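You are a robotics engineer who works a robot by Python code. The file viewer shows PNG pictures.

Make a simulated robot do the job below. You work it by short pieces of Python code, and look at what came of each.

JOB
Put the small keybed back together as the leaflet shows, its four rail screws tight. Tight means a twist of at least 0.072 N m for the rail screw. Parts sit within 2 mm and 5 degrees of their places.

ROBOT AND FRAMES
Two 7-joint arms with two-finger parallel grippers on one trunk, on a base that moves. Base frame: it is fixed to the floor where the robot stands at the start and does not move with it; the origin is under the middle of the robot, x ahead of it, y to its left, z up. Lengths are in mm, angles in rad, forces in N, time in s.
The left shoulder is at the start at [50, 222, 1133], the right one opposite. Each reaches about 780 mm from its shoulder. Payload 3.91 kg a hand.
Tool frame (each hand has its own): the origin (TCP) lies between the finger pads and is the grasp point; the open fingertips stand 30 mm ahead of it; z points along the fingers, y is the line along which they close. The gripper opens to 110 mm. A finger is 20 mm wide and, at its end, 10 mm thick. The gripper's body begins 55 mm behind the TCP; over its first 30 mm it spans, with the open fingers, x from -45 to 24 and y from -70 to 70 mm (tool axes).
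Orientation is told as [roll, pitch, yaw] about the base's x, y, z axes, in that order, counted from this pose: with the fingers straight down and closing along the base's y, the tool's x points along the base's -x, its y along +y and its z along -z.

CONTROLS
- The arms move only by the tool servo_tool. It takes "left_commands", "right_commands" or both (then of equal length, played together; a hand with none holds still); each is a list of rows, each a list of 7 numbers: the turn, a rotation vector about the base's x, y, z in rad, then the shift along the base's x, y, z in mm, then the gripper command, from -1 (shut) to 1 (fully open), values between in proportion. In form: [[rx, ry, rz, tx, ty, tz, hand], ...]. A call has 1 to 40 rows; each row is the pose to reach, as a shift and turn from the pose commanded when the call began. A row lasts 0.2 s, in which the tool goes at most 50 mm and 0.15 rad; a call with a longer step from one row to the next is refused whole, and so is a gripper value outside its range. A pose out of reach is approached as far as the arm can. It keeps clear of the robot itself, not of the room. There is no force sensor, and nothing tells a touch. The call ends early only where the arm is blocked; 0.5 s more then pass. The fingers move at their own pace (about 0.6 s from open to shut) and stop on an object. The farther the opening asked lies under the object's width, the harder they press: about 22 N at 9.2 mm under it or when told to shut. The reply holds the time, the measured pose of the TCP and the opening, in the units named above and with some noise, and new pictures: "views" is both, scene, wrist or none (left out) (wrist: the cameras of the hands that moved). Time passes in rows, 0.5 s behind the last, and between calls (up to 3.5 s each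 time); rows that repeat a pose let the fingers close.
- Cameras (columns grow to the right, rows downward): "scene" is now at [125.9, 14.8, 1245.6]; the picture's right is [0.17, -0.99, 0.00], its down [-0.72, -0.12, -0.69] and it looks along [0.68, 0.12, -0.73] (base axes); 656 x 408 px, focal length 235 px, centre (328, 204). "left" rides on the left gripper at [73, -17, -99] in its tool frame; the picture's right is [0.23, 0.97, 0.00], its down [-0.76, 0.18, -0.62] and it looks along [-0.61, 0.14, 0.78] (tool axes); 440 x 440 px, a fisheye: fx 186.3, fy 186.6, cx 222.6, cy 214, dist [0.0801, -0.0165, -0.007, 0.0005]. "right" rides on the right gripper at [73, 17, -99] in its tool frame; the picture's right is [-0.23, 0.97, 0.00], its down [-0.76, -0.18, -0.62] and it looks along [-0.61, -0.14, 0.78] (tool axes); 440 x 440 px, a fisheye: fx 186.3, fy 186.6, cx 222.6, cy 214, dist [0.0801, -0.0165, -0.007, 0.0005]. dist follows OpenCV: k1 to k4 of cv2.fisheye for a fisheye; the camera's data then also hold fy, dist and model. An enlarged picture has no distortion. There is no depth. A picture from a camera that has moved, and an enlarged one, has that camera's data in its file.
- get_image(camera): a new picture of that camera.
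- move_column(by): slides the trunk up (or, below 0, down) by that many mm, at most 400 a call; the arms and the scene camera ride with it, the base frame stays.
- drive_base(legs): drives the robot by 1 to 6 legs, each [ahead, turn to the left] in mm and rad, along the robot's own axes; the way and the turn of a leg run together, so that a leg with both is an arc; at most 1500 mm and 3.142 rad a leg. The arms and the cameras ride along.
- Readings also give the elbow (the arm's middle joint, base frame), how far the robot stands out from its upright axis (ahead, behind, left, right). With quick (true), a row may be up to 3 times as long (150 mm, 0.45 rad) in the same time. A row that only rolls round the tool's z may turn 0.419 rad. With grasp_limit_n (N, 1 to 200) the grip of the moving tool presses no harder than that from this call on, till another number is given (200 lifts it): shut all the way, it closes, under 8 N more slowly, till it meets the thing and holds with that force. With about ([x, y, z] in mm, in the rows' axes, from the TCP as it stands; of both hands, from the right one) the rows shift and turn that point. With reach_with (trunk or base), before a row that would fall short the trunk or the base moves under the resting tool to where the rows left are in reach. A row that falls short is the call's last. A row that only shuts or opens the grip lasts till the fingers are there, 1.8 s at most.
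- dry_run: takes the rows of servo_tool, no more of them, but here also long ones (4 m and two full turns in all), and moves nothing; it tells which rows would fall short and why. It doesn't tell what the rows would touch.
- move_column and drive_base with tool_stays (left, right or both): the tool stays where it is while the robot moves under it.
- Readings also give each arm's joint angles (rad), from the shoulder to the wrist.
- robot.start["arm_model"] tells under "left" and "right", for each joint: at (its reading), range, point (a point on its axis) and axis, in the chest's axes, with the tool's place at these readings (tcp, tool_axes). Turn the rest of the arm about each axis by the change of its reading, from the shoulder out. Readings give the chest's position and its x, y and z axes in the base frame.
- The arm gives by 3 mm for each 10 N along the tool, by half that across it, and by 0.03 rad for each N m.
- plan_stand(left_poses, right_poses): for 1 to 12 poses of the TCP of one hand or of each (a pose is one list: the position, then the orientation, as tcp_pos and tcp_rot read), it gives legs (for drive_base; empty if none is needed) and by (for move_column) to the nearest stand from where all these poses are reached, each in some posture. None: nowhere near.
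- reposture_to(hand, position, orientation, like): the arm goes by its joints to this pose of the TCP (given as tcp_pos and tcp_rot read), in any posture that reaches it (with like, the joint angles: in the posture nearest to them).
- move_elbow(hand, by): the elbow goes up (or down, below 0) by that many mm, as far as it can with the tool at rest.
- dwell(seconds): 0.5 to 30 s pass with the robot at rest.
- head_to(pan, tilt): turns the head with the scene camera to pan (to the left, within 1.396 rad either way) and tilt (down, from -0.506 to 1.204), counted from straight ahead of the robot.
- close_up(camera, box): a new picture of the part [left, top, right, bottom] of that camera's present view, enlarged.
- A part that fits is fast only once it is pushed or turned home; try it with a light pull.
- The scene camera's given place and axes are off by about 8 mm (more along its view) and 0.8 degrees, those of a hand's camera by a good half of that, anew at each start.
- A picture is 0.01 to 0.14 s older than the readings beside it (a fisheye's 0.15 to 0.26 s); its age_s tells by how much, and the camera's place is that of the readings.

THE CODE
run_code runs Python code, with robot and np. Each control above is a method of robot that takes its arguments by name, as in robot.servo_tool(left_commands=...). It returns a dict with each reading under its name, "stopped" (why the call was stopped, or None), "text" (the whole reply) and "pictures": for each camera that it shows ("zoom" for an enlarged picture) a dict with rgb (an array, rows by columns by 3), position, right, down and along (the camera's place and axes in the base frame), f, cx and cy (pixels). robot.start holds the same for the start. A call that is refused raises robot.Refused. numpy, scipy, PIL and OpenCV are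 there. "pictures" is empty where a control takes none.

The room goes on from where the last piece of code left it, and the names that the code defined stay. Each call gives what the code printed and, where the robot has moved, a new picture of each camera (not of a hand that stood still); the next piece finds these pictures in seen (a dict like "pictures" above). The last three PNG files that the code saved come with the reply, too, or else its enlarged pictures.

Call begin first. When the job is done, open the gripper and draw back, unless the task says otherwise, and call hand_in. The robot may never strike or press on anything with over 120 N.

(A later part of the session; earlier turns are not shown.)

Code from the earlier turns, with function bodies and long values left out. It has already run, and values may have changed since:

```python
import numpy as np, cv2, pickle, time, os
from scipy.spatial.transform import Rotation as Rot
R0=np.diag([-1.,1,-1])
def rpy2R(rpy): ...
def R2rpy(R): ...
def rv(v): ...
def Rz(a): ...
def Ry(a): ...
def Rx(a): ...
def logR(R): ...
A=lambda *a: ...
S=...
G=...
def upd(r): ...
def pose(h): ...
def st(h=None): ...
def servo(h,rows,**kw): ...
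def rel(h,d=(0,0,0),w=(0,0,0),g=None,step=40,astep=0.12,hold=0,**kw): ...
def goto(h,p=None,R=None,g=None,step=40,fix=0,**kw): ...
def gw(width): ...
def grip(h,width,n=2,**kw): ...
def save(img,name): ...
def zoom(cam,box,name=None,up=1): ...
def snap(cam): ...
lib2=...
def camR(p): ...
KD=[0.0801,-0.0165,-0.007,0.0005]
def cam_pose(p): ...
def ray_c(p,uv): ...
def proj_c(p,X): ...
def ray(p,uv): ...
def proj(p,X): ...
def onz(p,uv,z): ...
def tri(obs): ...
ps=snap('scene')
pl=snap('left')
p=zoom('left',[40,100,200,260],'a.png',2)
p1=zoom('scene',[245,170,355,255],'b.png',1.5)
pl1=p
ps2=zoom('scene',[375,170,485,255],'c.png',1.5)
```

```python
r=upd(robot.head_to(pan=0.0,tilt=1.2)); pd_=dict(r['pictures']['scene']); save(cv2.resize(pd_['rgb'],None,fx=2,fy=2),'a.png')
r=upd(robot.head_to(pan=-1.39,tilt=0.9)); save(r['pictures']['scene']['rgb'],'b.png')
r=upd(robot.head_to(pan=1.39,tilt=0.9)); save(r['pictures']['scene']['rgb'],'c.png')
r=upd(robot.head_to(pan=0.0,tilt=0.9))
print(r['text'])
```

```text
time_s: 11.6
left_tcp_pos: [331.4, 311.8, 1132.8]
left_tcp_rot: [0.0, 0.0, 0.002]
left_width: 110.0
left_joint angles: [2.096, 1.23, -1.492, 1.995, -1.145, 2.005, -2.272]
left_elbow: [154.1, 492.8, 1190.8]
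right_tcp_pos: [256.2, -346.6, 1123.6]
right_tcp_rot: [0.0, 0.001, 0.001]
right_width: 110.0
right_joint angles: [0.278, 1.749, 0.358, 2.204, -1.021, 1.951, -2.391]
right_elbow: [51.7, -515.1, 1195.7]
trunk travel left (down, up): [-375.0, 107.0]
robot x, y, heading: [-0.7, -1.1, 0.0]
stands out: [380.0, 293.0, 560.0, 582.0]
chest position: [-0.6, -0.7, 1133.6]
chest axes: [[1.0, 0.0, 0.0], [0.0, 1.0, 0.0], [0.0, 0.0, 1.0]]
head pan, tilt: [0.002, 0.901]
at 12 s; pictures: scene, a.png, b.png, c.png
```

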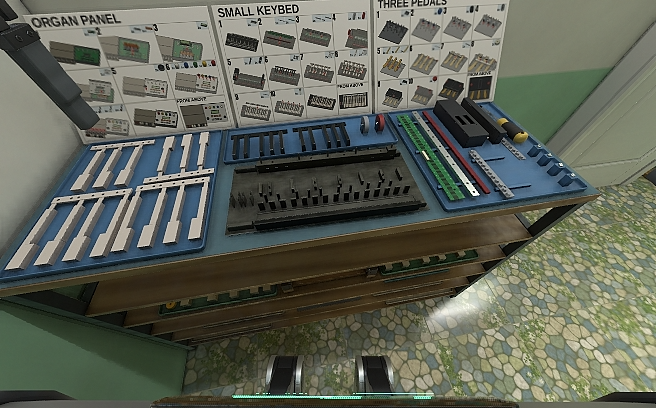

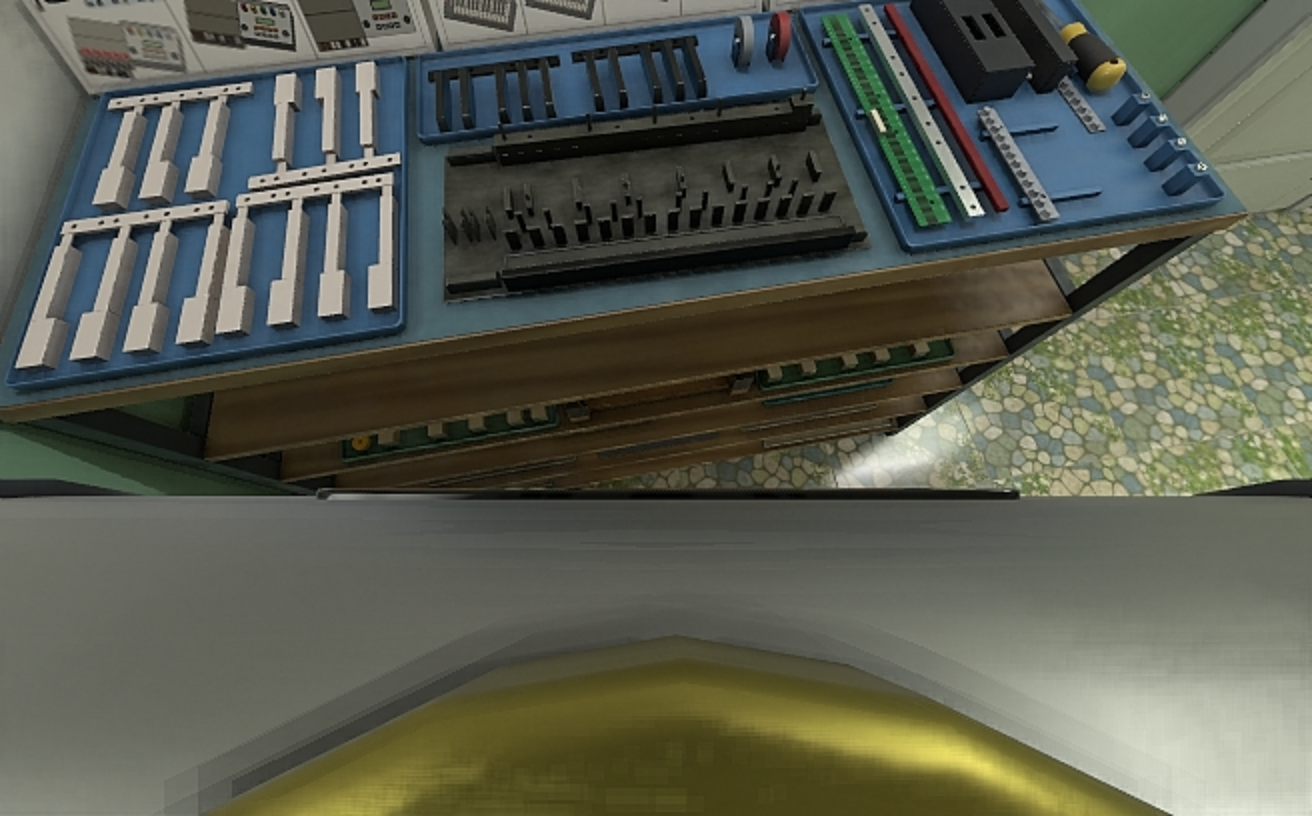

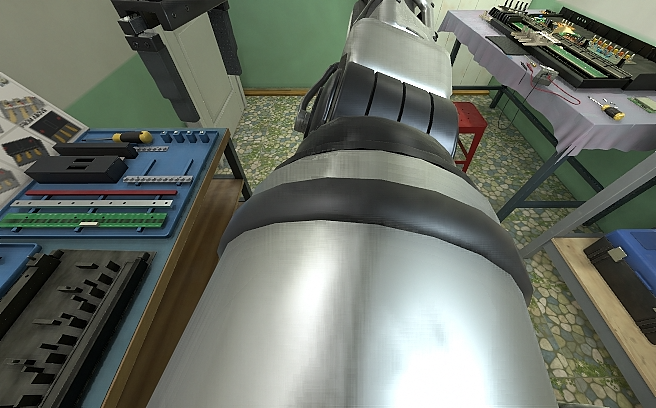

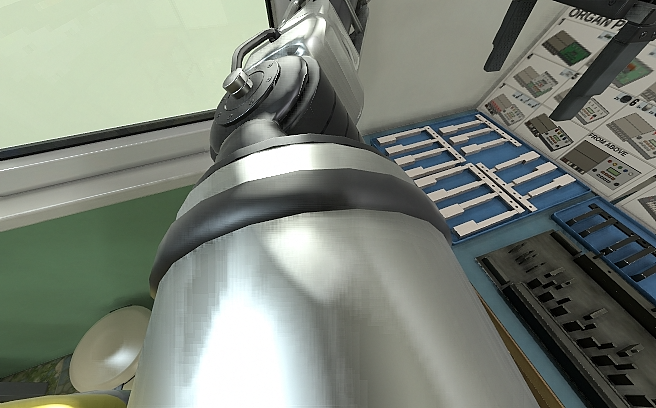

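```python
th=0.185
def uvb(X): X=np.asarray(X); return np.round(X@Rz(th),0)
pz=snap('scene')
for uv in [(190,347),(183,388),(455,297),(285,357),(373,357)]:
    print(uv,uvb(onz(pz,uv,0)),uvb(onz(pz,uv,100)))
for uv in [(0,297),(600,195),(82,147),(495,103)]:
    print(uv,uvb(onz(pz,uv,825)))
zoom('scene',[150,290,470,408],'a.png',1.5);
```

```text
(190, 347) [386. 565.   0.] [365. 517. 100.]
(183, 388) [238. 568.   0.] [228. 520. 100.]
(455, 297) [ 369. -730.    0.] [ 349. -673.  100.]
(285, 357) [269. 144.   0.] [257. 131. 100.]
(373, 357) [ 198. -240.    0.] [ 191. -222.  100.]
(0, 297) [346. 506. 825.]
(600, 195) [ 354. -707.  825.]
(82, 147) [766. 553. 825.]
(495, 103) [ 770. -722.  825.]
at 12 s; pictures: a.png
```

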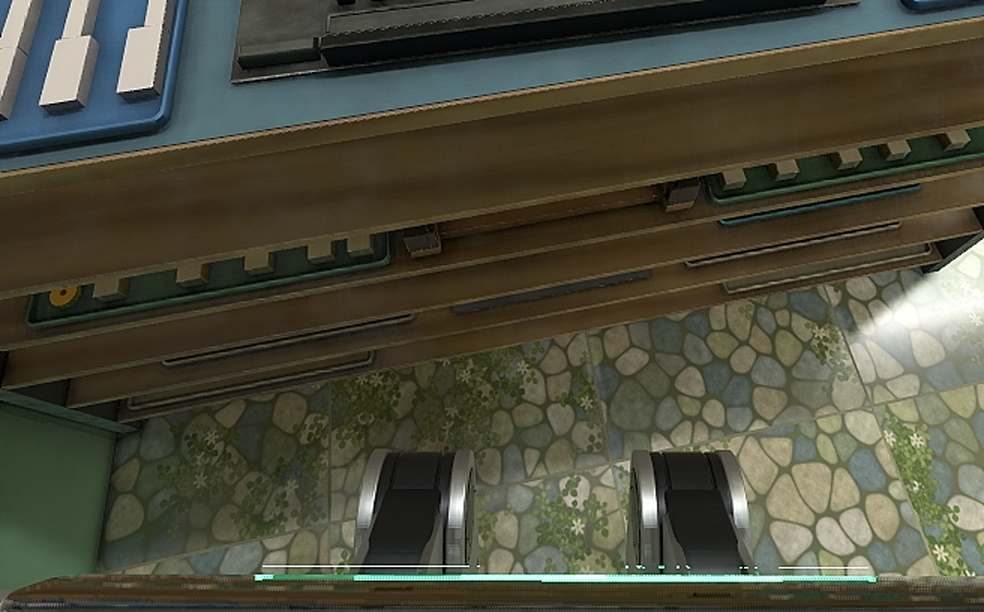

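```python
goto('right',[330,-250,1100],rpy2R([0,0.6,0]))
st('right')
pa=zoom('right',[90,20,370,300],'a.png',2)
goto('right',[330,-100,1100])
pb=zoom('right',[90,20,370,300],'b.png',2)
st('right')
```

```text
right [329.4, -249.8, 1100.3] [-0.005, 0.598, -0.004] w 110.0 q [-0.599, 2.464, 0.625, 1.747, -0.553, 1.796, -2.529] elb [198.6, -402.5, 1320.3]
right [328.5, -121.7, 1099.5] [-0.002, 0.597, -0.006] w 110.0 q [-1.162, 2.559, 1.438, 1.695, -0.668, 1.874, -1.936] elb [288.2, -367.7, 1233.9]
at 14 s; pictures: scene, right, a.png, b.png
```

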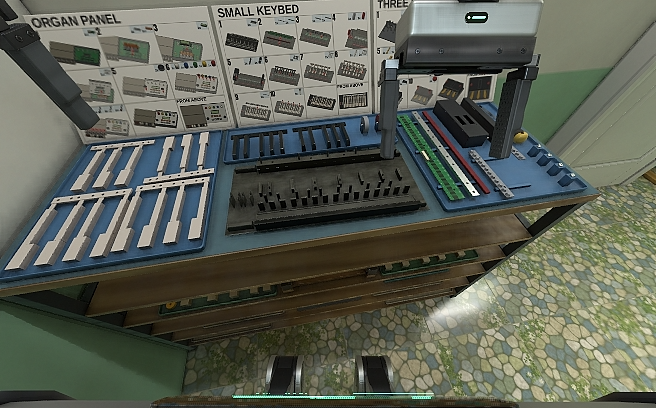

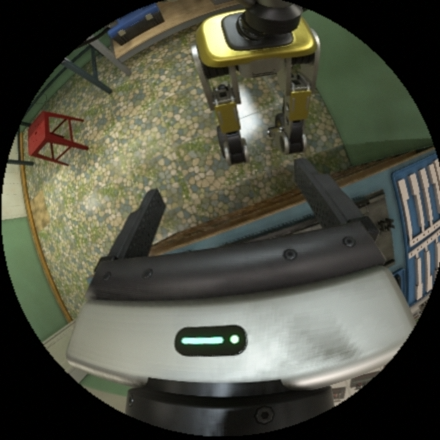

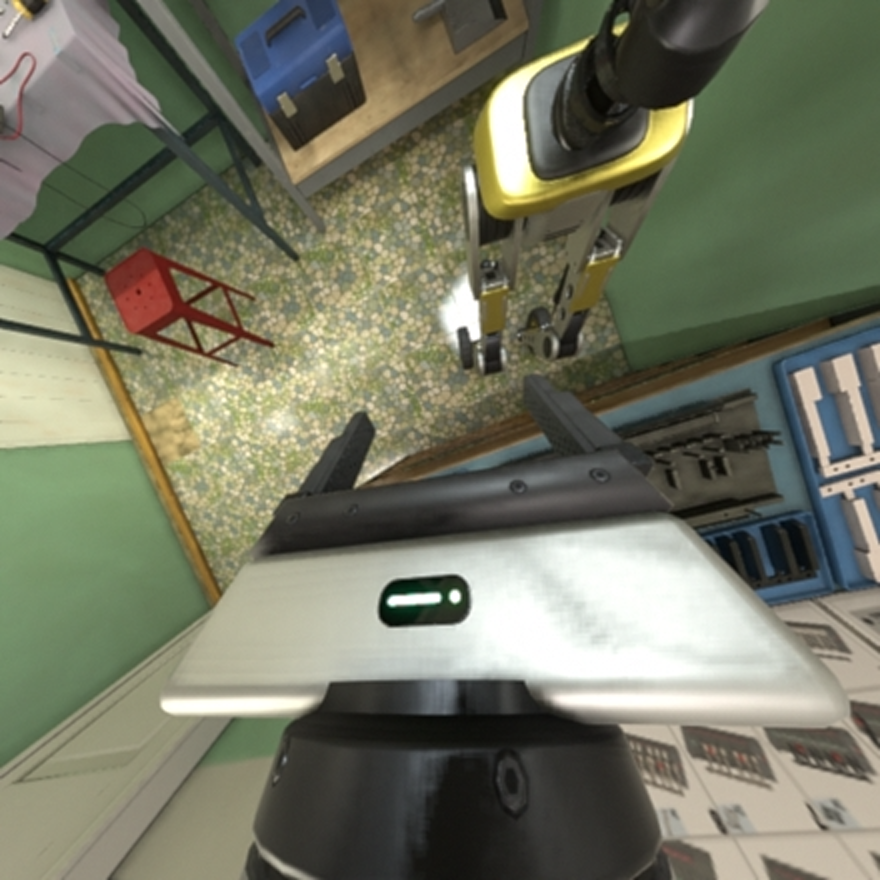

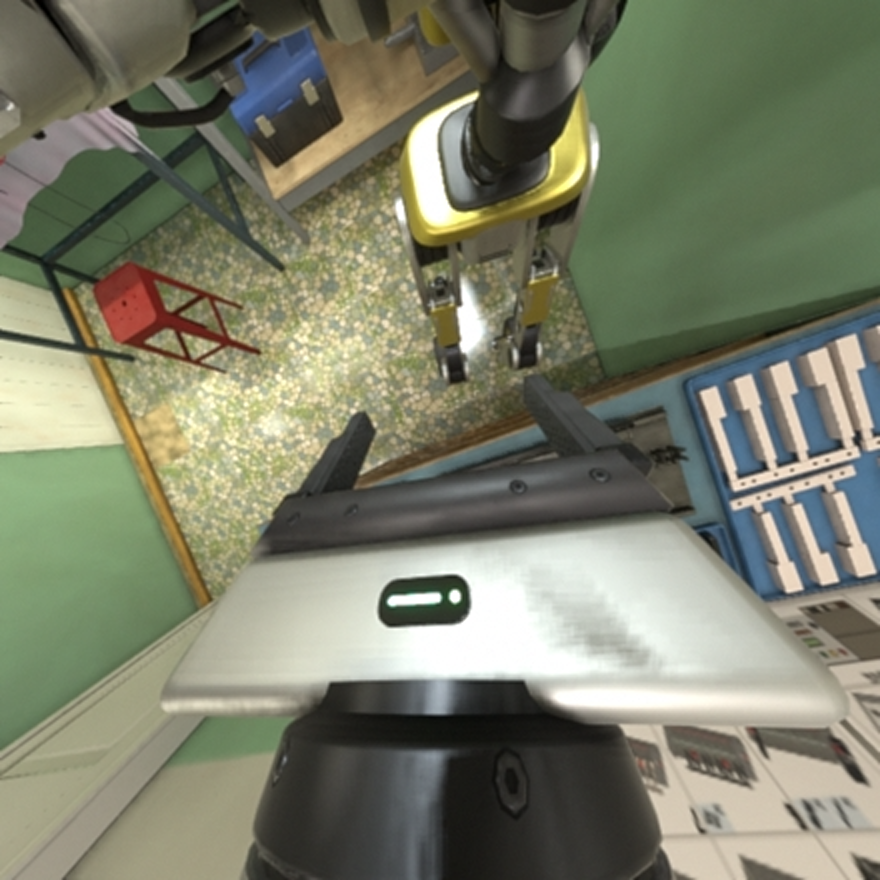

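```python
print('knee',tri([(pa,A(491,372)/2),(pb,A(455,381)/2),(pz,A(372,357))]))
print('hip front',tri([(pa,A(505,218)/2),(pb,A(430,244)/2)]))
print('shelf behind corner',uvb(tri([(pa,A(324,231)/2),(pb,A(306,244)/2)])[0]), uvb(onz(pa,A(324,231)/2,0)), uvb(onz(pa,A(297,260)/2,0)), uvb(onz(pa,A(272,346)/2,0)))
goto('right',[330,-260,1100],rpy2R([0,0,0])); st('right')
lib3=r'''
AM=robot.start['arm_model']
def fk(h,q,full=False):
    m=AM[h]; R=np.eye(3); t=np.zeros(3); pts=[];axs=[]
    for i in range(7):
        p=np.array(m['point'][i]); a=np.array(m['axis'][i]); a=a/np.linalg.norm(a)
        pts.append(R@p+t); axs.append(R@a)
        Ri=rv(a*(q[i]-m['at'][i])); t=R@(p-Ri@p)+t; R=R@Ri
    P=R@np.array(m['tcp'])+t; Rt=R@np.array(m['tool_axes']).T
    return (P,Rt,np.array(pts),np.array(axs)) if full else (P,Rt)
def chest(): return np.array(S['chest position']),np.array(S['chest axes']).T
def ik(h,p,R,q0,it=100,c=None):
    c0,Rc=c if c is not None else chest(); p=Rc.T@(np.array(p)-c0); R=Rc.T@R
    q=np.array(q0,float); rg=np.array(AM[h]['range'])
    for i in range(it):
        P,Rt,pts,axs=fk(h,q,True); e=np.r_[(p-P)/200,logR(R@Rt.T)]
        if np.abs(e).max()<1e-3: break
        J=np.r_[np.cross(axs,P-pts).T/200,axs.T]
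        dq=J.T@np.linalg.solve(J@J.T+0.003*np.eye(6),e); dq*=min(1,0.3/np.abs(dq).max())
        q=np.clip(q+dq,rg[:,0]+0.03,rg[:,1]-0.03)
    return q,np.abs(e).max(),Rc@pts[3]+c0
def iks(h,p,R,n=40,c=None,seed=0):
    rg=np.array(AM[h]['range']); rs=np.random.RandomState(seed); out=[]
    for i in range(n):
        q,e,el=ik(h,p,R,rs.uniform(rg[:,0],rg[:,1]),60,c)
        if e<2e-3: out.append((float(np.minimum(q-rg[:,0],rg[:,1]-q).min()),q,el))
    return sorted(out,key=lambda x:-x[0])
'''
open('/workdir/lib3.py','w').write(lib3); exec(lib3)
for h in ['left','right']:
    P,Rt=fk(h,S[h+'_joint angles']); print(P+chest()[0],pose(h)[0],logR(Rt@pose(h)[1].T))
for h,p in [('right',[420,0,860]),('left',[420,0,860]),('left',[420,400,860])]:
    print(h,p)
    for m,q,el in iks(h,p,R0,30)[:8]: print(round(m,2),q,el.round())
```

```text
knee (array([ 184.548, -119.647,  510.186]), [7.94, 1.63, 7.74])
hip front (array([   6.309, -110.832,  838.907]), [1.05, 1.05])
shelf behind corner [-968. -638.   90.] [-1085.  -669.     0.] [-1022.  -896.     0.] [ -637. -1278.     0.]
right [332.4, -259.7, 1100.0] [0.003, 0.002, 0.003] w 110.0 q [-0.71, 2.026, 1.157, 2.108, -1.072, 1.71, -2.19] elb [153.6, -480.8, 1241.3]
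[ 334.176  310.572 1133.938] [ 331.6  312.  1132.6] [-0.    -0.001  0.001]
[ 333.006 -261.05  1100.033] [ 332.4 -259.7 1100. ] [-0.001 -0.001 -0.004]
right [420, 0, 860]
0.62 [ 1.544  0.223 -1.812  1.591 -1.603  1.324 -1.767] [ 346. -270. 1121.]
0.62 [ 1.55   0.222 -1.821  1.591  1.545 -1.317  1.375] [ 346. -269. 1123.]
0.55 [ 1.407  0.245 -1.644  1.591 -1.733  1.461 -1.78 ] [ 341. -276. 1085.]
0.21 [ 1.061  0.196 -1.218  1.591 -2.079  1.794 -1.895] [ 313. -263.  996.]
0.06 [ 2.067 -0.138 -2.511  1.59  -0.796  0.711 -2.041] [ 317. -170. 1259.]
0.04 [ 0.873  0.101 -0.978  1.591 -2.325  1.968 -2.029] [ 287. -237.  951.]
0.03 [ 0.862  0.093 -0.963  1.591 -2.342  1.977 -2.039] [ 285. -234.  949.]
0.03 [ 0.862  0.093 -0.963  1.59   0.798 -1.977  1.102] [ 285. -234.  949.]
left [420, 0, 860]
0.63 [ 1.545  0.227 -1.814  1.594 -1.603  1.323 -1.768] [ 346.  270. 1121.]
0.63 [ 1.55   0.226 -1.821  1.595  1.544 -1.317  1.374] [ 346.  269. 1123.]
0.54 [ 1.404  0.249 -1.64   1.595 -1.737  1.465 -1.782] [ 341.  276. 1084.]
0.21 [ 1.06   0.201 -1.217  1.594 -2.079  1.795 -1.897] [313. 262. 995.]
0.06 [ 2.067 -0.133 -2.51   1.594 -0.801  0.711 -2.04 ] [ 317.  171. 1259.]
0.04 [ 0.872  0.105 -0.977  1.594 -2.324  1.969 -2.03 ] [287. 236. 951.]
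0.03 [ 0.862  0.098 -0.963  1.594 -2.34   1.977 -2.04 ] [285. 234. 949.]
0.03 [ 0.862  0.098 -0.963  1.594  0.801 -1.977  1.102] [285. 234. 949.]
left [420, 400, 860]
0.45 [ 0.804  1.207 -0.885  1.694  1.317 -1.556  0.399] [ 147.  494. 1059.]
0.3 [ 1.672  1.251 -1.972  1.694 -1.577  1.264 -2.704] [ 163.  498. 1137.]
0.26 [ 1.927  1.196 -2.306  1.695  1.656 -1.158  0.433] [ 171.  493. 1164.]
0.23 [ 0.649  1.146 -0.664  1.694 -1.9    1.64  -2.767] [ 145.  488. 1037.]
0.2 [ 0.545  1.075 -0.493  1.695 -1.979  1.721 -2.799] [ 144.  479. 1015.]
0.19 [ 0.468  0.985 -0.337  1.695  1.068 -1.812  0.297] [145. 466. 990.]
0.14 [ 2.011  1.163 -2.426  1.695 -1.442  1.111 -2.714] [ 176.  489. 1176.]
0.12 [ 1.765 -0.283  2.09   1.695 -1.717 -1.092 -1.327] [ 339.  155. 1180.]
at 16 s; pictures: scene, right
```

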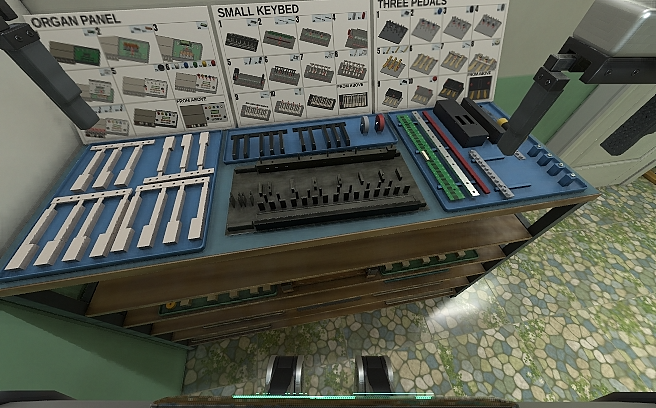

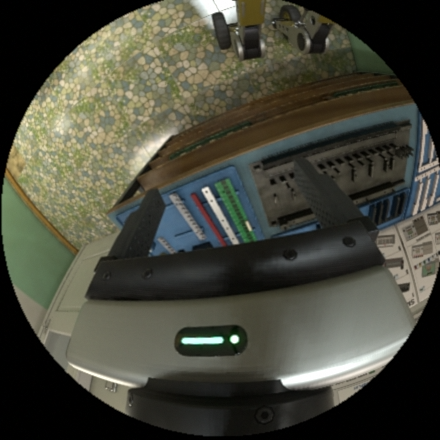

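```python
goto('left',[350,170,1080],R0); st('left')
q,e,el=ik('right',[350,-220,1080],R0,[1.6,0.8,-1.5,2.0,-1.3,1.8,-2.0]); print(q,e,el)
r=upd(robot.reposture_to(hand='right',position=[350,-220,1080],orientation=[0,0,0],like=[float(x) for x in q])); st('right')
print(S['stands out'])
```

```text
left [349.8, 167.7, 1079.5] [0.003, 0.0, 0.003] w 110.0 q [2.007, 0.843, -1.583, 2.065, -1.166, 1.709, -1.892] elb [245.5, 426.3, 1220.5]
[ 1.805  0.999 -1.342  2.091 -1.237  1.869 -1.984] 6.925984413328479e-06 [ 222.737 -462.714 1179.251]
right [351.0, -220.9, 1079.5] [-0.001, 0.002, 0.002] w 110.0 q [1.815, 0.995, -1.342, 2.079, -1.23, 1.878, -1.991] elb [222.0, -459.3, 1174.4]
[396.0, 293.0, 490.0, 526.0]
at 22 s; pictures: scene, right, left
```

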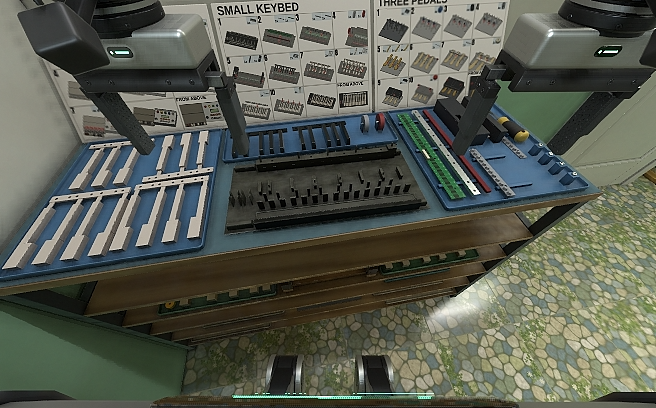

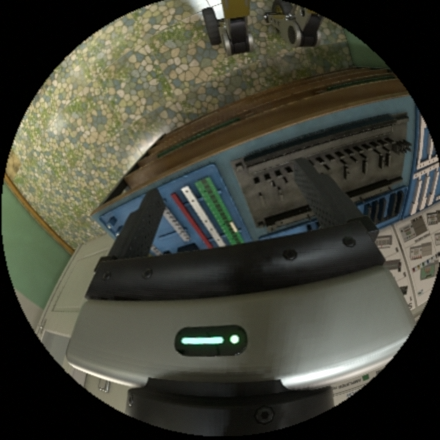

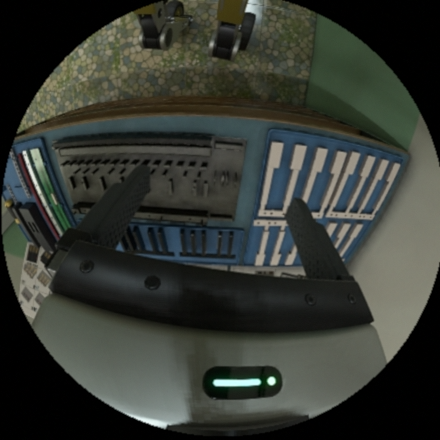

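```python
r=upd(robot.drive_base(legs=[[0,-0.715],[98,0],[0,0.9]]))
print(r['text'])
```

```text
time_s: 27.7
left_tcp_pos: [389.2, 167.1, 1079.2]
left_tcp_rot: [0.002, 0.002, 0.187]
left_width: 110.0
left_joint angles: [2.004, 0.843, -1.567, 2.054, -1.161, 1.723, -1.895]
left_elbow: [232.4, 404.5, 1216.6]
right_tcp_pos: [456.6, -216.0, 1080.6]
right_tcp_rot: [-0.001, 0.002, 0.185]
right_width: 110.0
right_joint angles: [1.813, 0.993, -1.34, 2.079, -1.23, 1.88, -1.988]
right_elbow: [378.8, -475.6, 1176.8]
trunk travel left (down, up): [-372.0, 111.0]
robot x, y, heading: [73.9, -66.8, 0.181]
stands out: [397.0, 293.0, 489.0, 526.0]
chest position: [73.5, -62.6, 1130.3]
chest axes: [[0.9831, 0.1833, 0.0], [-0.1833, 0.9831, 0.0003], [0.0001, -0.0003, 1.0]]
head pan, tilt: [0.002, 0.901]
at 28 s; pictures: scene, right, left
```

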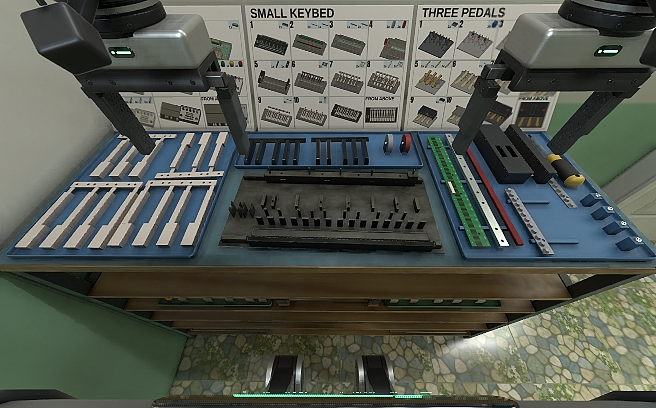

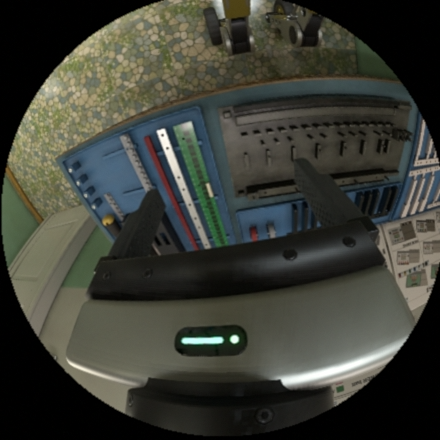

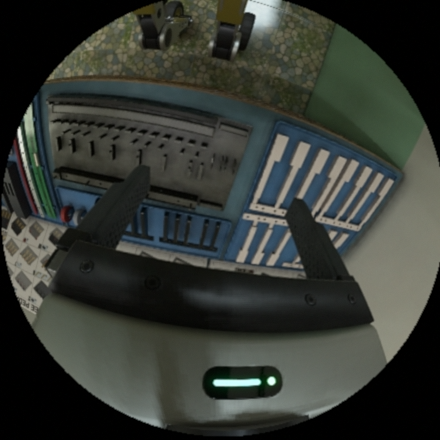

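```python
r=upd(robot.drive_base(legs=[[55,0]]))
print(S['robot x, y, heading'],S['chest position'])
lib4=r'''
TH=0.187; RW=Rz(TH); OW=A(128,-55,0)
def toW(X): return (np.asarray(X,float)-OW)@RW
def toB(X): return np.asarray(X,float)@RW.T+OW
def poseS(S_,h): return toW(S_[h+'_tcp_pos']), RW.T@rpy2R(S_[h+'_tcp_rot'])
def pose(h): return poseS(S,h)
def chest(): return toW(S['chest position']),RW.T@np.array(S['chest axes']).T
def st(h=None):
    for hh in ([h] if h else ['left','right']):
        p,R=pose(hh); print(hh,p.round(1),R2rpy(R).round(3),'w',S[hh+'_width'],'q',np.round(S[hh+'_joint angles'],2),'elb',toW(S[hh+'_elbow']).round())
def rowsB(rows): return [[float(x) for x in list(RW@np.array(r_[:3],float))+list(RW@np.array(r_[3:6],float))+[r_[6]]] for r_ in rows]
def servo(h,rows,**kw):
    if 'about' in kw: kw['about']=[float(x) for x in RW@np.array(kw['about'],float)]
    r=robot.servo_tool(**{h+'_commands':rowsB(rows)},**kw); G[h]=float(rows[-1][6])
    return upd(r)
def repost(h,p,R,like=None):
    kw={} if like is None else {'like':[float(x) for x in like]}
    return upd(robot.reposture_to(hand=h,position=[float(x) for x in toB(p)],orientation=[float(x) for x in R2rpy(RW@R)],**kw))
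if 'CAL' not in globals(): CAL={c:np.zeros(6) for c in ['left','right','scene']}
def cam_nom(p): return toW(p['position']),RW.T@camR(p)
def cam_pose(p):
    o,R=cam_nom(p); c=CAL[p['cam']]
    o,R=o+R@c[:3],R@rv(c[3:])
    if 'corr' in p: o,R=o+p['corr'][:3],rv(p['corr'][3:])@R
    return o,R
def ortho(p,x0,x1,y0,y1,z,s=3):
    # top view: image up = +x, image right = -y
    ys=y1-(np.arange(int((y1-y0)*s))+.5)/s; xs=x1-(np.arange(int((x1-x0)*s))+.5)/s
    X=np.stack(np.broadcast_arrays(xs[:,None],ys[None,:],np.full((1,1),float(z))),-1)
    uv=proj(p,X).astype(np.float32)
    return cv2.remap(p['rgb'],uv[...,0],uv[...,1],cv2.INTER_CUBIC)
def zat(cam,X,half=37,name=None,up=1):
    p=snap(cam); u,v=proj(p,X)
    if cam=='scene': hw,hh=half*1.5,half*1.5*408/656; W_,H_=656,408
    else: hw=hh=half; W_=H_=440
    u=np.clip(u,hw,W_-hw); v=np.clip(v,hh,H_-hh)
    return zoom(cam,[u-hw,v-hh,u+hw,v+hh],name,up)
'''
open('/workdir/lib4.py','w').write(lib4); exec(lib4)
st(); print(chest())
for i in range(5):
    upd(robot.dwell(seconds=0.5)); print(S['chest position'],S['robot x, y, heading'],S['left_tcp_pos'],S['left_tcp_rot'],S['right_tcp_pos'],S['right_tcp_rot'])
for i in range(4):
    p=snap('right'); print(p['position'],p['along'],p['right'])
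for i in range(4):
    p=snap('scene'); print(p['position'],p['along'],p['right'])
```

```text
STOPPED: stopped in leg 1: the robot was blocked (the scanner: something stands in the base's way); the commanded pose is now the measured one
[73.9, -66.7, 0.181] [73.4, -62.3, 1130.3]
left [ 297.8  170.2 1079.2] [0.002 0.002 0.   ] w 110.0 q [ 2.    0.84 -1.57  2.06 -1.16  1.72 -1.9 ] elb [ 190.  434. 1220.]
right [ 293.  -218.9 1080.6] [-0.001  0.002 -0.002] w 110.0 q [ 1.81  0.99 -1.34  2.08 -1.23  1.88 -1.99] elb [ 167. -460. 1176.]
(array([ -55.005,    2.978, 1130.3  ]), array([[ 1.   ,  0.002,  0.   ],
       [-0.002,  1.   ,  0.   ],
       [ 0.   ,  0.   ,  1.   ]]))
[73.4, -62.3, 1130.3] [73.9, -66.7, 0.181] [388.9, 167.6, 1079.2] [0.002, 0.002, 0.187] [456.6, -215.6, 1080.6] [-0.001, 0.002, 0.185]
[73.4, -62.3, 1130.3] [73.9, -66.7, 0.181] [388.9, 167.5, 1079.2] [0.002, 0.002, 0.187] [456.6, -215.6, 1080.6] [-0.001, 0.002, 0.185]
[73.4, -62.3, 1130.3] [73.9, -66.7, 0.181] [388.9, 167.5, 1079.2] [0.002, 0.002, 0.187] [456.6, -215.6, 1080.6] [-0.001, 0.002, 0.185]
[73.4, -62.3, 1130.3] [73.9, -66.7, 0.181] [388.9, 167.5, 1079.2] [0.002, 0.002, 0.187] [456.6, -215.6, 1080.6] [-0.001, 0.002, 0.185]
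[73.4, -62.3, 1130.3] [73.9, -66.7, 0.181] [388.9, 167.5, 1079.2] [0.002, 0.002, 0.187] [456.6, -215.6, 1080.6] [-0.001, 0.002, 0.185]
[ 384.8 -211.2 1179.5] [ 0.622 -0.03  -0.782] [ 0.044  0.999 -0.003]
[ 384.8 -211.2 1179.5] [ 0.622 -0.03  -0.782] [ 0.044  0.999 -0.003]
[ 384.8 -211.2 1179.5] [ 0.622 -0.03  -0.782] [ 0.044  0.999 -0.003]
[ 384.8 -211.2 1179.5] [ 0.622 -0.03  -0.782] [ 0.044  0.999 -0.003]
[ 193.4  -40.7 1234.8] [ 0.61   0.115 -0.784] [ 0.185 -0.983  0.   ]
[ 193.4  -40.7 1234.8] [ 0.61   0.115 -0.784] [ 0.185 -0.983  0.   ]
[ 193.4  -40.7 1234.8] [ 0.61   0.115 -0.784] [ 0.185 -0.983  0.   ]
[ 193.4  -40.7 1234.8] [ 0.61   0.115 -0.784] [ 0.185 -0.983  0.   ]
at 32 s; pictures: scene
```

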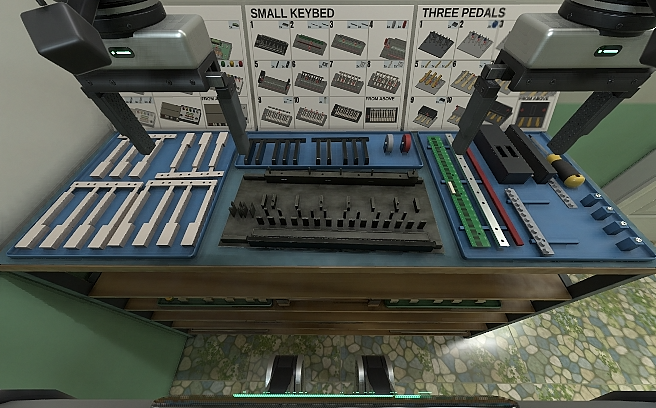

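```python
lib4=lib4.replace("OW=A(128,-55,0)","OW=A(73.5,-62.5,0)"); open('/workdir/lib4.py','w').write(lib4); exec(lib4)
lib5=r'''
def zfit(cam,pts,name=None,up=1,minhalf=18):
    # enlarged picture that holds the given world points
    p=snap(cam); uv=proj(p,np.array(pts,float).reshape(-1,3)); lo=uv.min(0); hi=uv.max(0); c=(lo+hi)/2; hw=np.maximum((hi-lo)/2,minhalf)
    W_,H_=(656,408) if cam=='scene' else (440,440)
    b=[max(0,c[0]-hw[0]),max(0,c[1]-hw[1]),min(W_,c[0]+hw[0]),min(H_,c[1]+hw[1])]
    return zoom(cam,b,name,up)
def mosaic(cam,x0,x1,y0,y1,z,nx,ny):
    out=[]; xs=np.linspace(x0,x1,nx+1); ys=np.linspace(y0,y1,ny+1); p=snap(cam)
    W_,H_=(656,408) if cam=='scene' else (440,440)
    for i in range(nx):
        for j in range(ny):
            uv=proj(p,[[x,y,z] for x in xs[i:i+2] for y in ys[j:j+2]]); lo=uv.min(0)-3; hi=uv.max(0)+3
            b=[max(0,lo[0]),max(0,lo[1]),min(W_,hi[0]),min(H_,hi[1])]
            if b[2]-b[0]<10 or b[3]-b[1]<10: continue
            try: out.append(zoom(cam,b))
            except robot.Refused as e: print('refused',e)
    return out
def sample(ps,X):
    # colours at world points X (h,w,3) from the best of several pictures
    if isinstance(ps,dict): ps=[ps]
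    img=np.zeros(X.shape[:2]+(3,),np.uint8); best=np.zeros(X.shape[:2])
    for p in ps:
        uv=proj(p,X).astype(np.float32); H_,W_=p['rgb'].shape[:2]
        o,R=cam_pose(p)
        m=np.minimum(np.minimum(uv[...,0],W_-1-uv[...,0]),np.minimum(uv[...,1],H_-1-uv[...,1]))
        m[((X-o)@R)[...,2]<1]=-1
        im=cv2.remap(p['rgb'],uv[...,0],uv[...,1],cv2.INTER_CUBIC); k=m>best; img[k]=im[k]; best[k]=m[k]
    return img
def ortho(ps,x0,x1,y0,y1,z,s=3,T=None):
    ys=y1-(np.arange(int(round((y1-y0)*s)))+.5)/s; xs=x1-(np.arange(int(round((x1-x0)*s)))+.5)/s
    X=np.stack(np.broadcast_arrays(xs[:,None],ys[None,:],np.full((1,1),float(z))),-1)
    if T is not None: X=X@T[1].T+T[0]
    return sample(ps,X)
def gam(im,g=0.6): return (255*(im/255.)**g).astype(np.uint8)
def grid(im,x0,x1,y0,y1,s,d=50,lines=False):
    im=im.copy()
    for x in np.arange(np.ceil(x0/d)*d,x1,d):
        r=int(round((x1-x)*s-.5)); cv2.line(im,(0,r),(im.shape[1] if lines else 10,r),(255,255,0),1); cv2.putText(im,'%g'%x,(12,r+4),0,0.4,(255,255,0),1)
    for y in np.arange(np.ceil(y0/d)*d,y1,d):
        c=int(round((y1-y)*s-.5)); cv2.line(im,(c,0),(c,im.shape[0] if lines else 10),(255,255,0),1); cv2.putText(im,'%g'%y,(c-12,22),0,0.4,(255,255,0),1)
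    return im
def top(ps,x0,x1,y0,y1,z,s=3,name=None,d=50,g=0.7,T=None):
    im=grid(gam(ortho(ps,x0,x1,y0,y1,z,s,T),g),x0,x1,y0,y1,s,d)
    if name: save(im,name)
    return im
'''
open('/workdir/lib5.py','w').write(lib5); exec(lib5)
goto('right',[520,-450,1040],rpy2R([0,0.1,0])); st('right')
t=time.time(); m=mosaic('right',290,710,-650,-250,835,3,3); print(time.time()-t,[round(p['f']) for p in m])
top(m,290,710,-650,-250,835,2.5,'a.png');
```

```text
right [ 505.4 -431.4 1043. ] [-0.005  0.091 -0.003] w 110.0 q [ 1.74  0.91 -1.5   1.04 -1.58  1.9  -3.01] elb [ 242. -447. 1167.]
5.322193622589111 [242, 187, 203, 643, 651, 587, 876, 936, 924]
at 34 s; pictures: scene, right, a.png
```

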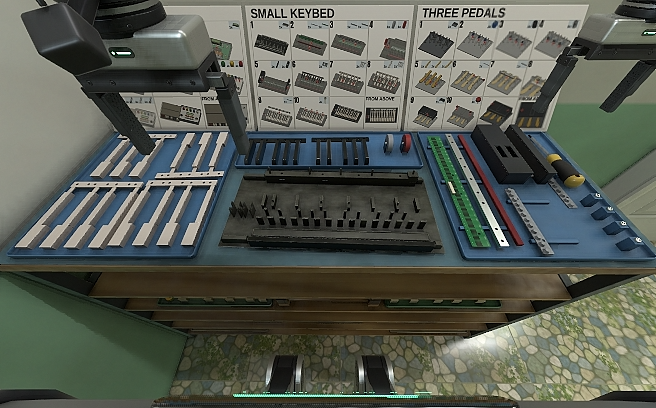

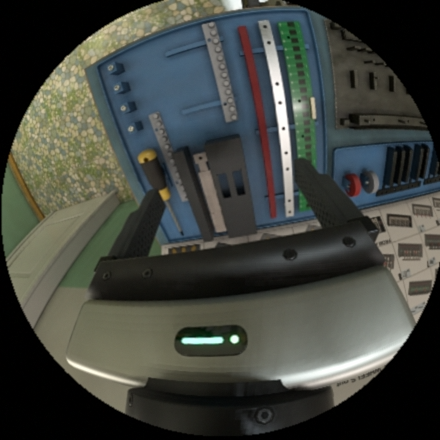

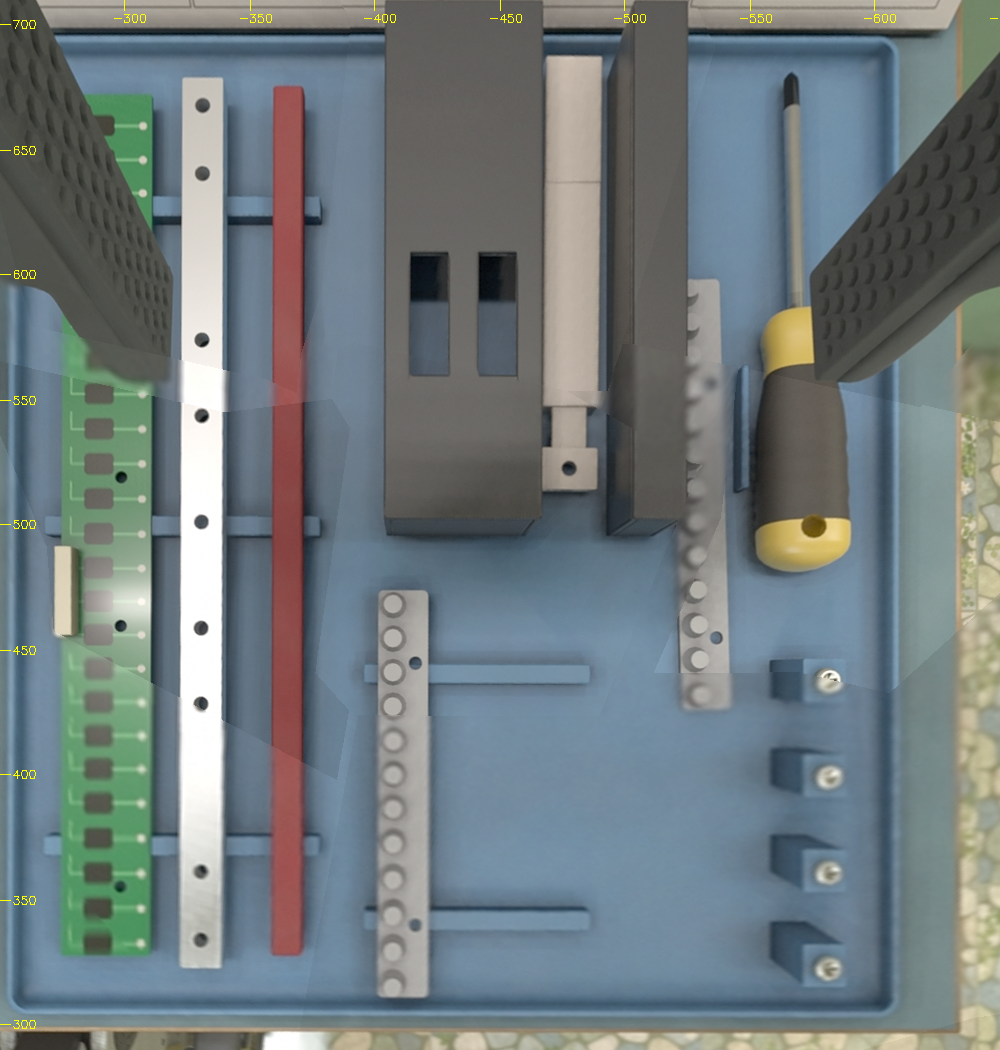

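```python
lib6=r'''
from scipy import ndimage as ndi, optimize as opt
def bestpic(ps,X,margin=0):
    b=None;bs=-1
    for p in ps:
        o,R=cam_pose(p)
        if ((np.asarray(X)-o)@R)[2]<5: continue
        u,v=proj(p,X); H_,W_=p['rgb'].shape[:2]; m=min(u,v,W_-u,H_-v)
        if m>margin:
            s_=p['f']*min(m,40)
            if s_>bs: b,bs=p,s_
    return b
def findcirc(p,X,r,sign=1,sr=2.5,T=None,s=10,ch=None,dbg=None):
    # disc of radius r on the level plane through X; sign 1: dark disc, -1: light disc. Gives world point, pixel, score
    X=np.asarray(X,float); h=r+sr+1.2; n=int(h*s); g=np.arange(-n,n+1)/s
    Rr=np.eye(3) if T is None else T
    P=X-g[:,None,None]*Rr[:,0]-g[None,:,None]*Rr[:,1]
    im=sample(p,P); gr=(im.astype(float).mean(2) if ch is None else im.astype(float)@np.array(ch,float))
    gr=np.sqrt(np.maximum(gr,0)+4); gr=ndi.gaussian_filter(gr,0.12*s); gy,gx=np.gradient(gr*s)
    mag=np.hypot(gx,gy); k=1/np.sqrt(mag+np.percentile(mag,85)+1e-6); gx=gx*k; gy=gy*k
    m_=int((r+0.8)*s); t=np.arange(-m_,m_+1)/s; rr=np.hypot(t[:,None],t[None,:])+1e-9; w=np.exp(-.5*((rr-r)/0.2)**2); w/=w.sum()
    sc=sign*(cv2.filter2D(gx,-1,w*t[None,:]/rr)+cv2.filter2D(gy,-1,w*t[:,None]/rr))
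    sc[np.hypot(g[:,None],g[None,:])>sr]=-9
    i,j=np.unravel_index(sc.argmax(),sc.shape)
    def sub(a,b,c): return 0 if min(a,c)<-8 else 0.5*(a-c)/(a-2*b+c)
    di=sub(sc[i-1,j],sc[i,j],sc[i+1,j]); dj=sub(sc[i,j-1],sc[i,j],sc[i,j+1])
    Y=X-(i+di-n)/s*Rr[:,0]-(j+dj-n)/s*Rr[:,1]
    if dbg is not None:
        d=gam(im,0.6).copy(); cv2.circle(d,(int((j+dj)*16),int((i+di)*16)),int(r*s*16),(255,0,0),1,cv2.LINE_AA,4); dbg.append(d)
    return Y,proj(p,Y),float(sc[i,j])
def tile(ims,n=10,name=None,size=None):
    if size: ims=[cv2.resize(i,(size,size),interpolation=cv2.INTER_AREA) for i in ims]
    h=max(i.shape[0] for i in ims); w=max(i.shape[1] for i in ims); n=min(n,len(ims)); rows=int(np.ceil(len(ims)/n))
    o=np.zeros((rows*(h+2),n*(w+2),3),np.uint8)
    for k,i in enumerate(ims): o[(k//n)*(h+2):(k//n)*(h+2)+i.shape[0],(k%n)*(w+2):(k%n)*(w+2)+i.shape[1]]=i
    if name: save(o,name)
    return o
def cover(cam,pts,half=36,maxang=62):
    # enlarged pictures that together hold all the points
    p=snap(cam); pts=np.array(pts,float).reshape(-1,3); uv=proj(p,pts); o,R=cam_pose(p)
    W_,H_=(656,408) if cam=='scene' else (440,440)
    d=(pts-o)@R; ang=np.degrees(np.arctan2(np.hypot(d[:,0],d[:,1]),d[:,2]))
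    todo=[i for i in range(len(pts)) if 8<uv[i,0]<W_-8 and 8<uv[i,1]<H_-8 and ang[i]<maxang]; out=[]
    hw=A(half*1.5,half*1.5*408/656) if cam=='scene' else A(half,half)
    while todo:
        u=uv[todo]; far=u[np.argmax(np.linalg.norm(u-u.mean(0),axis=1))]
        order=sorted(todo,key=lambda i:np.abs((uv[i]-far)/hw).max()); grp=[]
        for i in order:
            q=uv[grp+[i]]
            if ((q.max(0)-q.min(0))<2*(hw-10)).all(): grp.append(i)
        q=uv[grp]; c=(q.max(0)+q.min(0))/2; c=np.clip(c,hw,A(W_,H_)-hw)
        try: out.append(zoom(cam,[c[0]-hw[0],c[1]-hw[1],c[0]+hw[0],c[1]+hw[1]]))
        except robot.Refused as e: print('refused',e)
        todo=[i for i in todo if i not in grp]
    return out
'''
open('/workdir/lib6.py','w').write(lib6); exec(lib6)
LM={}
for i,x in enumerate([668,640.8,574,544,501.6,458.8,428.8,361.6,334.4]): LM['rail%d'%i]=dict(X=A(x,-330.8,835),r=2.6,sign=1)
for i,x in enumerate([623.5,519.2,459.6,355.2]): LM['bh%d'%i]=dict(X=A(x,-298.4,835),r=2.3,sign=1)
LM['sh0']=dict(X=A(444.8,-416,835),r=2.3,sign=1); LM['sh1']=dict(X=A(340,-416,835),r=2.3,sign=1); LM['sh2']=dict(X=A(454.8,-536.5,835),r=2.3,sign=1); LM['kh']=dict(X=A(522.8,-477.6,835),r=2.7,sign=1)
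V=[]
pts=[l['X'] for l in LM.values()]
V.append(cover('right',pts))
for p_,rpy in [([470,-330,980],[0,0,-0.3]),([480,-300,980],[0,0,-1.57]),([430,-330,970],[0,0,-2.4]),([400,-350,980],[0,0,-3.14]),([420,-380,980],[0,0.45,-1.57]),([430,-330,980],[0,0.5,-0.4]),([500,-330,960],[0,-0.3,-0.3])]:
    goto('right',p_,rpy2R(rpy)); st('right')
    V.append(cover('right',pts)); p=V[-1][0]; o,R=cam_nom(p); P,Rt=pose('right'); print(len(V[-1]),[round(q['f']) for q in V[-1]],Rt.T@(o-P),Rt.T@R[:,2])
```

```text
right [ 471.1 -327.6  978.8] [ 0.003 -0.003 -0.297] w 110.0 q [ 1.6   1.03 -1.48  1.61 -1.55  1.68 -2.27] elb [ 217. -469. 1137.]
7 [504, 537, 880, 1021, 971, 1050, 1042] [ 71.782  17.086 -99.065] [-0.605 -0.141  0.783]
right [ 478.8 -300.9  980.1] [-0.003 -0.001 -1.576] w 110.0 q [ 1.58  0.95 -1.46  1.58 -1.56  1.69 -0.94] elb [ 238. -454. 1140.]
6 [628, 944, 1087, 971, 864, 1018] [ 73.144  18.858 -99.93 ] [-0.605 -0.142  0.783]
right [ 432.7 -330.1  970.5] [ 0.002  0.005 -2.399] w 110.0 q [ 1.54  1.14 -1.44  1.79 -1.57  1.66 -0.1 ] elb [ 187. -485. 1134.]
6 [724, 604, 972, 944, 1109, 1032] [ 74.278  17.628 -99.395] [-0.606 -0.141  0.783]
right [ 398.6 -351.3  980.5] [-0.001  0.004 -3.134] w 110.0 q [ 1.53  1.27 -1.4   1.9  -1.54  1.7   0.62] elb [ 155. -503. 1131.]
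7 [258, 217, 681, 725, 997, 994, 1084] [  74.263   15.068 -100.419] [-0.607 -0.141  0.782]
right [ 420.1 -378.7  979.5] [ 0.003  0.447 -1.57 ] w 110.0 q [ 1.37  1.33 -1.28  1.58 -1.18  1.55 -1.32] elb [ 137. -508. 1126.]
7 [939, 524, 1073, 978, 1092, 824, 964] [ 75.453  19.004 -99.4  ] [-0.608 -0.142  0.781]
right [ 428.6 -330.   980.4] [-0.002  0.498 -0.403] w 110.0 q [ 1.55  0.95 -1.51  1.33 -1.22  1.96 -2.28] elb [ 240. -454. 1134.]
7 [832, 927, 985, 970, 1116, 1048, 996] [  72.387   16.708 -100.112] [-0.607 -0.141  0.782]
right [ 500.8 -329.4  959.1] [-0.002 -0.301 -0.302] w 110.0 q [ 1.53  1.07 -1.51  1.74 -1.84  1.43 -2.16] elb [ 209. -471. 1133.]
5 [657, 896, 645, 971, 1039] [ 71.649  17.499 -99.028] [-0.607 -0.141  0.782]
at 49 s; pictures: scene, right, 135_zoom.png, 136_zoom.png, 137_zoom.png
```

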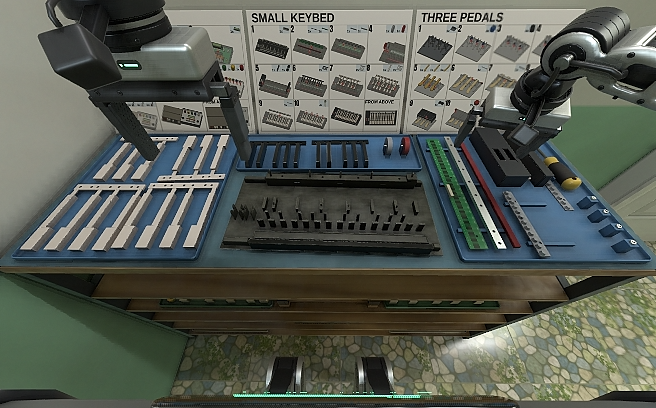

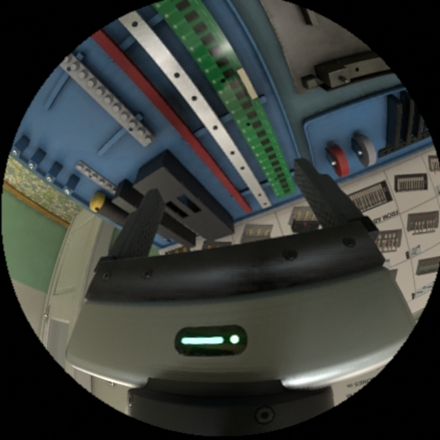

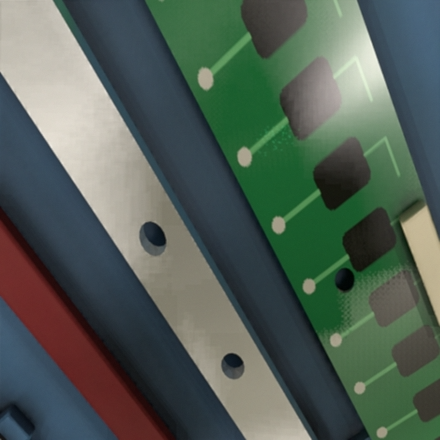

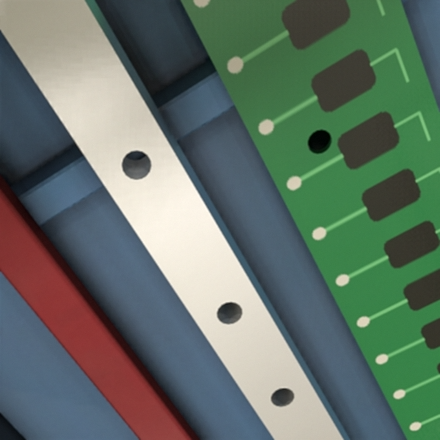

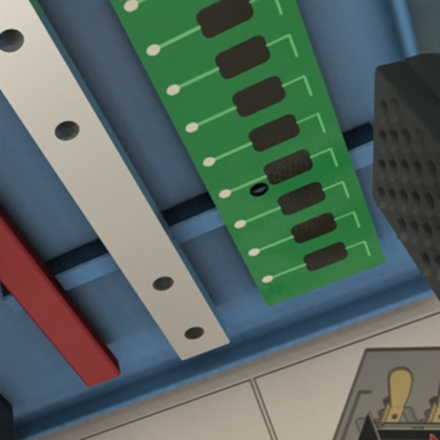

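```python
lib7=r'''
def detect(V,LM,names,sr,dbg=None,minsc=0.0):
    O=[]
    for vi,ps in enumerate(V):
        for n in names:
            l=LM[n]; p=bestpic(ps,l['X'],12)
            if p is None: continue
            d=[] if dbg is not None else None
            Y,uv,sc=findcirc(p,l['X'],l['r'],l['sign'],sr,dbg=d,s=l.get('s',8))
            if sc>minsc:
                O.append((vi,n,p,uv,sc))
                if dbg is not None: cv2.putText(d[0],'%d %s %.1f'%(vi,n,sc),(1,10),0,0.35,(255,255,0),1); dbg.append(d[0])
    return O
def ba(O,LM,cams,nv=0,sp=0.5,sa=0.002,fixlm=(),verbose=True):
    names=sorted(set(o[1] for o in O)-set(fixlm)); ni={n:i for i,n in enumerate(names)}
    pre=[(o[0],o[1],o[2]['cam'],*cam_nom(o[2]),ray_c(o[2],o[3])) for o in O]
    vi=np.array([q[0] for q in pre]); o0=np.array([q[3] for q in pre]); Rn=np.array([q[4] for q in pre]); dc=np.array([q[5] for q in pre])
    allc=['left','right','scene']; ci=np.array([allc.index(q[2]) for q in pre])
    alln=names+list(fixlm); li=np.array([alln.index(q[1]) for q in pre]); Xf=np.array([LM[n]['X'] for n in fixlm]).reshape(-1,3)
    x0=np.r_[np.concatenate([CAL[c] for c in cams]+[np.zeros(0)]),np.concatenate([LM[n]['X'] for n in names]+[np.zeros(0)]),np.zeros(6*nv)]; nc=6*len(cams)
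    def errs(x):
        C=np.array([x[6*cams.index(c):6*cams.index(c)+6] if c in cams else CAL[c] for c in allc])
        X=np.r_[x[nc:nc+3*len(names)].reshape(-1,3),Xf]
        o=o0+np.einsum('nij,nj->ni',Rn,C[ci,:3]); d=np.einsum('nij,nj->ni',Rn,Rot.from_rotvec(C[ci,3:]).apply(dc))
        if nv:
            W=x[nc+3*len(names):].reshape(-1,6); o=o+W[vi,:3]; d=Rot.from_rotvec(W[vi,3:]).apply(d)
        e=X[li]-o; return e-d*(e*d).sum(1)[:,None]
    def res(x):
        r_=[errs(x).ravel()/0.12,(x[:nc].reshape(-1,6)/A(8,8,8,.02,.02,.02)).ravel(),(x[nc:nc+3*len(names)]-x0[nc:nc+3*len(names)])/30]
        if nv: r_.append((x[nc+3*len(names):].reshape(-1,6)/A(sp,sp,sp,sa,sa,sa)).ravel())
        return np.concatenate(r_)
    s=opt.least_squares(res,x0,loss='soft_l1',f_scale=2,x_scale='jac',max_nfev=60); x=s.x
    for k,c in enumerate(cams): CAL[c]=x[6*k:6*k+6].copy()
    for n in names: LM[n]['X']=x[nc+3*ni[n]:nc+3*ni[n]+3].copy()
    e=np.linalg.norm(errs(x),axis=1)
    if verbose:
        print('n',len(e),'median',np.median(e).round(3),'p90',np.percentile(e,90).round(3),'per view',[round(float(np.median(e[vi==v])),2) for v in np.unique(vi)])
        for c in cams: print(c,CAL[c][:3].round(2),np.round(CAL[c][3:]*1000,2),'mrad')
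    return e,(x[nc+3*len(names):].reshape(-1,6) if nv else None)
'''
open('/workdir/lib7.py','w').write(lib7); exec(lib7)
rails=['rail%d'%i for i in range(9)]
dbg=[]; O=detect(V,LM,rails,9,dbg)
tile(dbg,14,'a.png',90)
print([round(o[4],1) for o in O])
```

```text
[2.0, 2.0, 2.3, 2.7, 2.3, 2.2, 2.2, 2.1, 1.7, 1.9, 2.1, 2.2, 1.8, 0.8, 0.5, 0.5, 0.7, 0.5, 0.7, 0.8, 1.8, 1.8, 1.8, 1.6, 1.6, 1.7, 1.8, 0.8, 1.1, 1.7, 1.7, 1.5, 1.5, 1.8, 0.5, 0.5, 0.9, 0.7, 1.9, 1.5, 1.7, 0.7, 0.8, 0.7, 0.7, 1.1, 2.4, 2.2, 1.7, 1.7, 0.1, 0.1, 0.1, 0.2, 1.8, 2.1, 2.3, 1.7, 1.5, 0.6, 0.7, 0.6, 0.7, 0.8, 0.9, 1.1]
at 49 s; pictures: a.png
```

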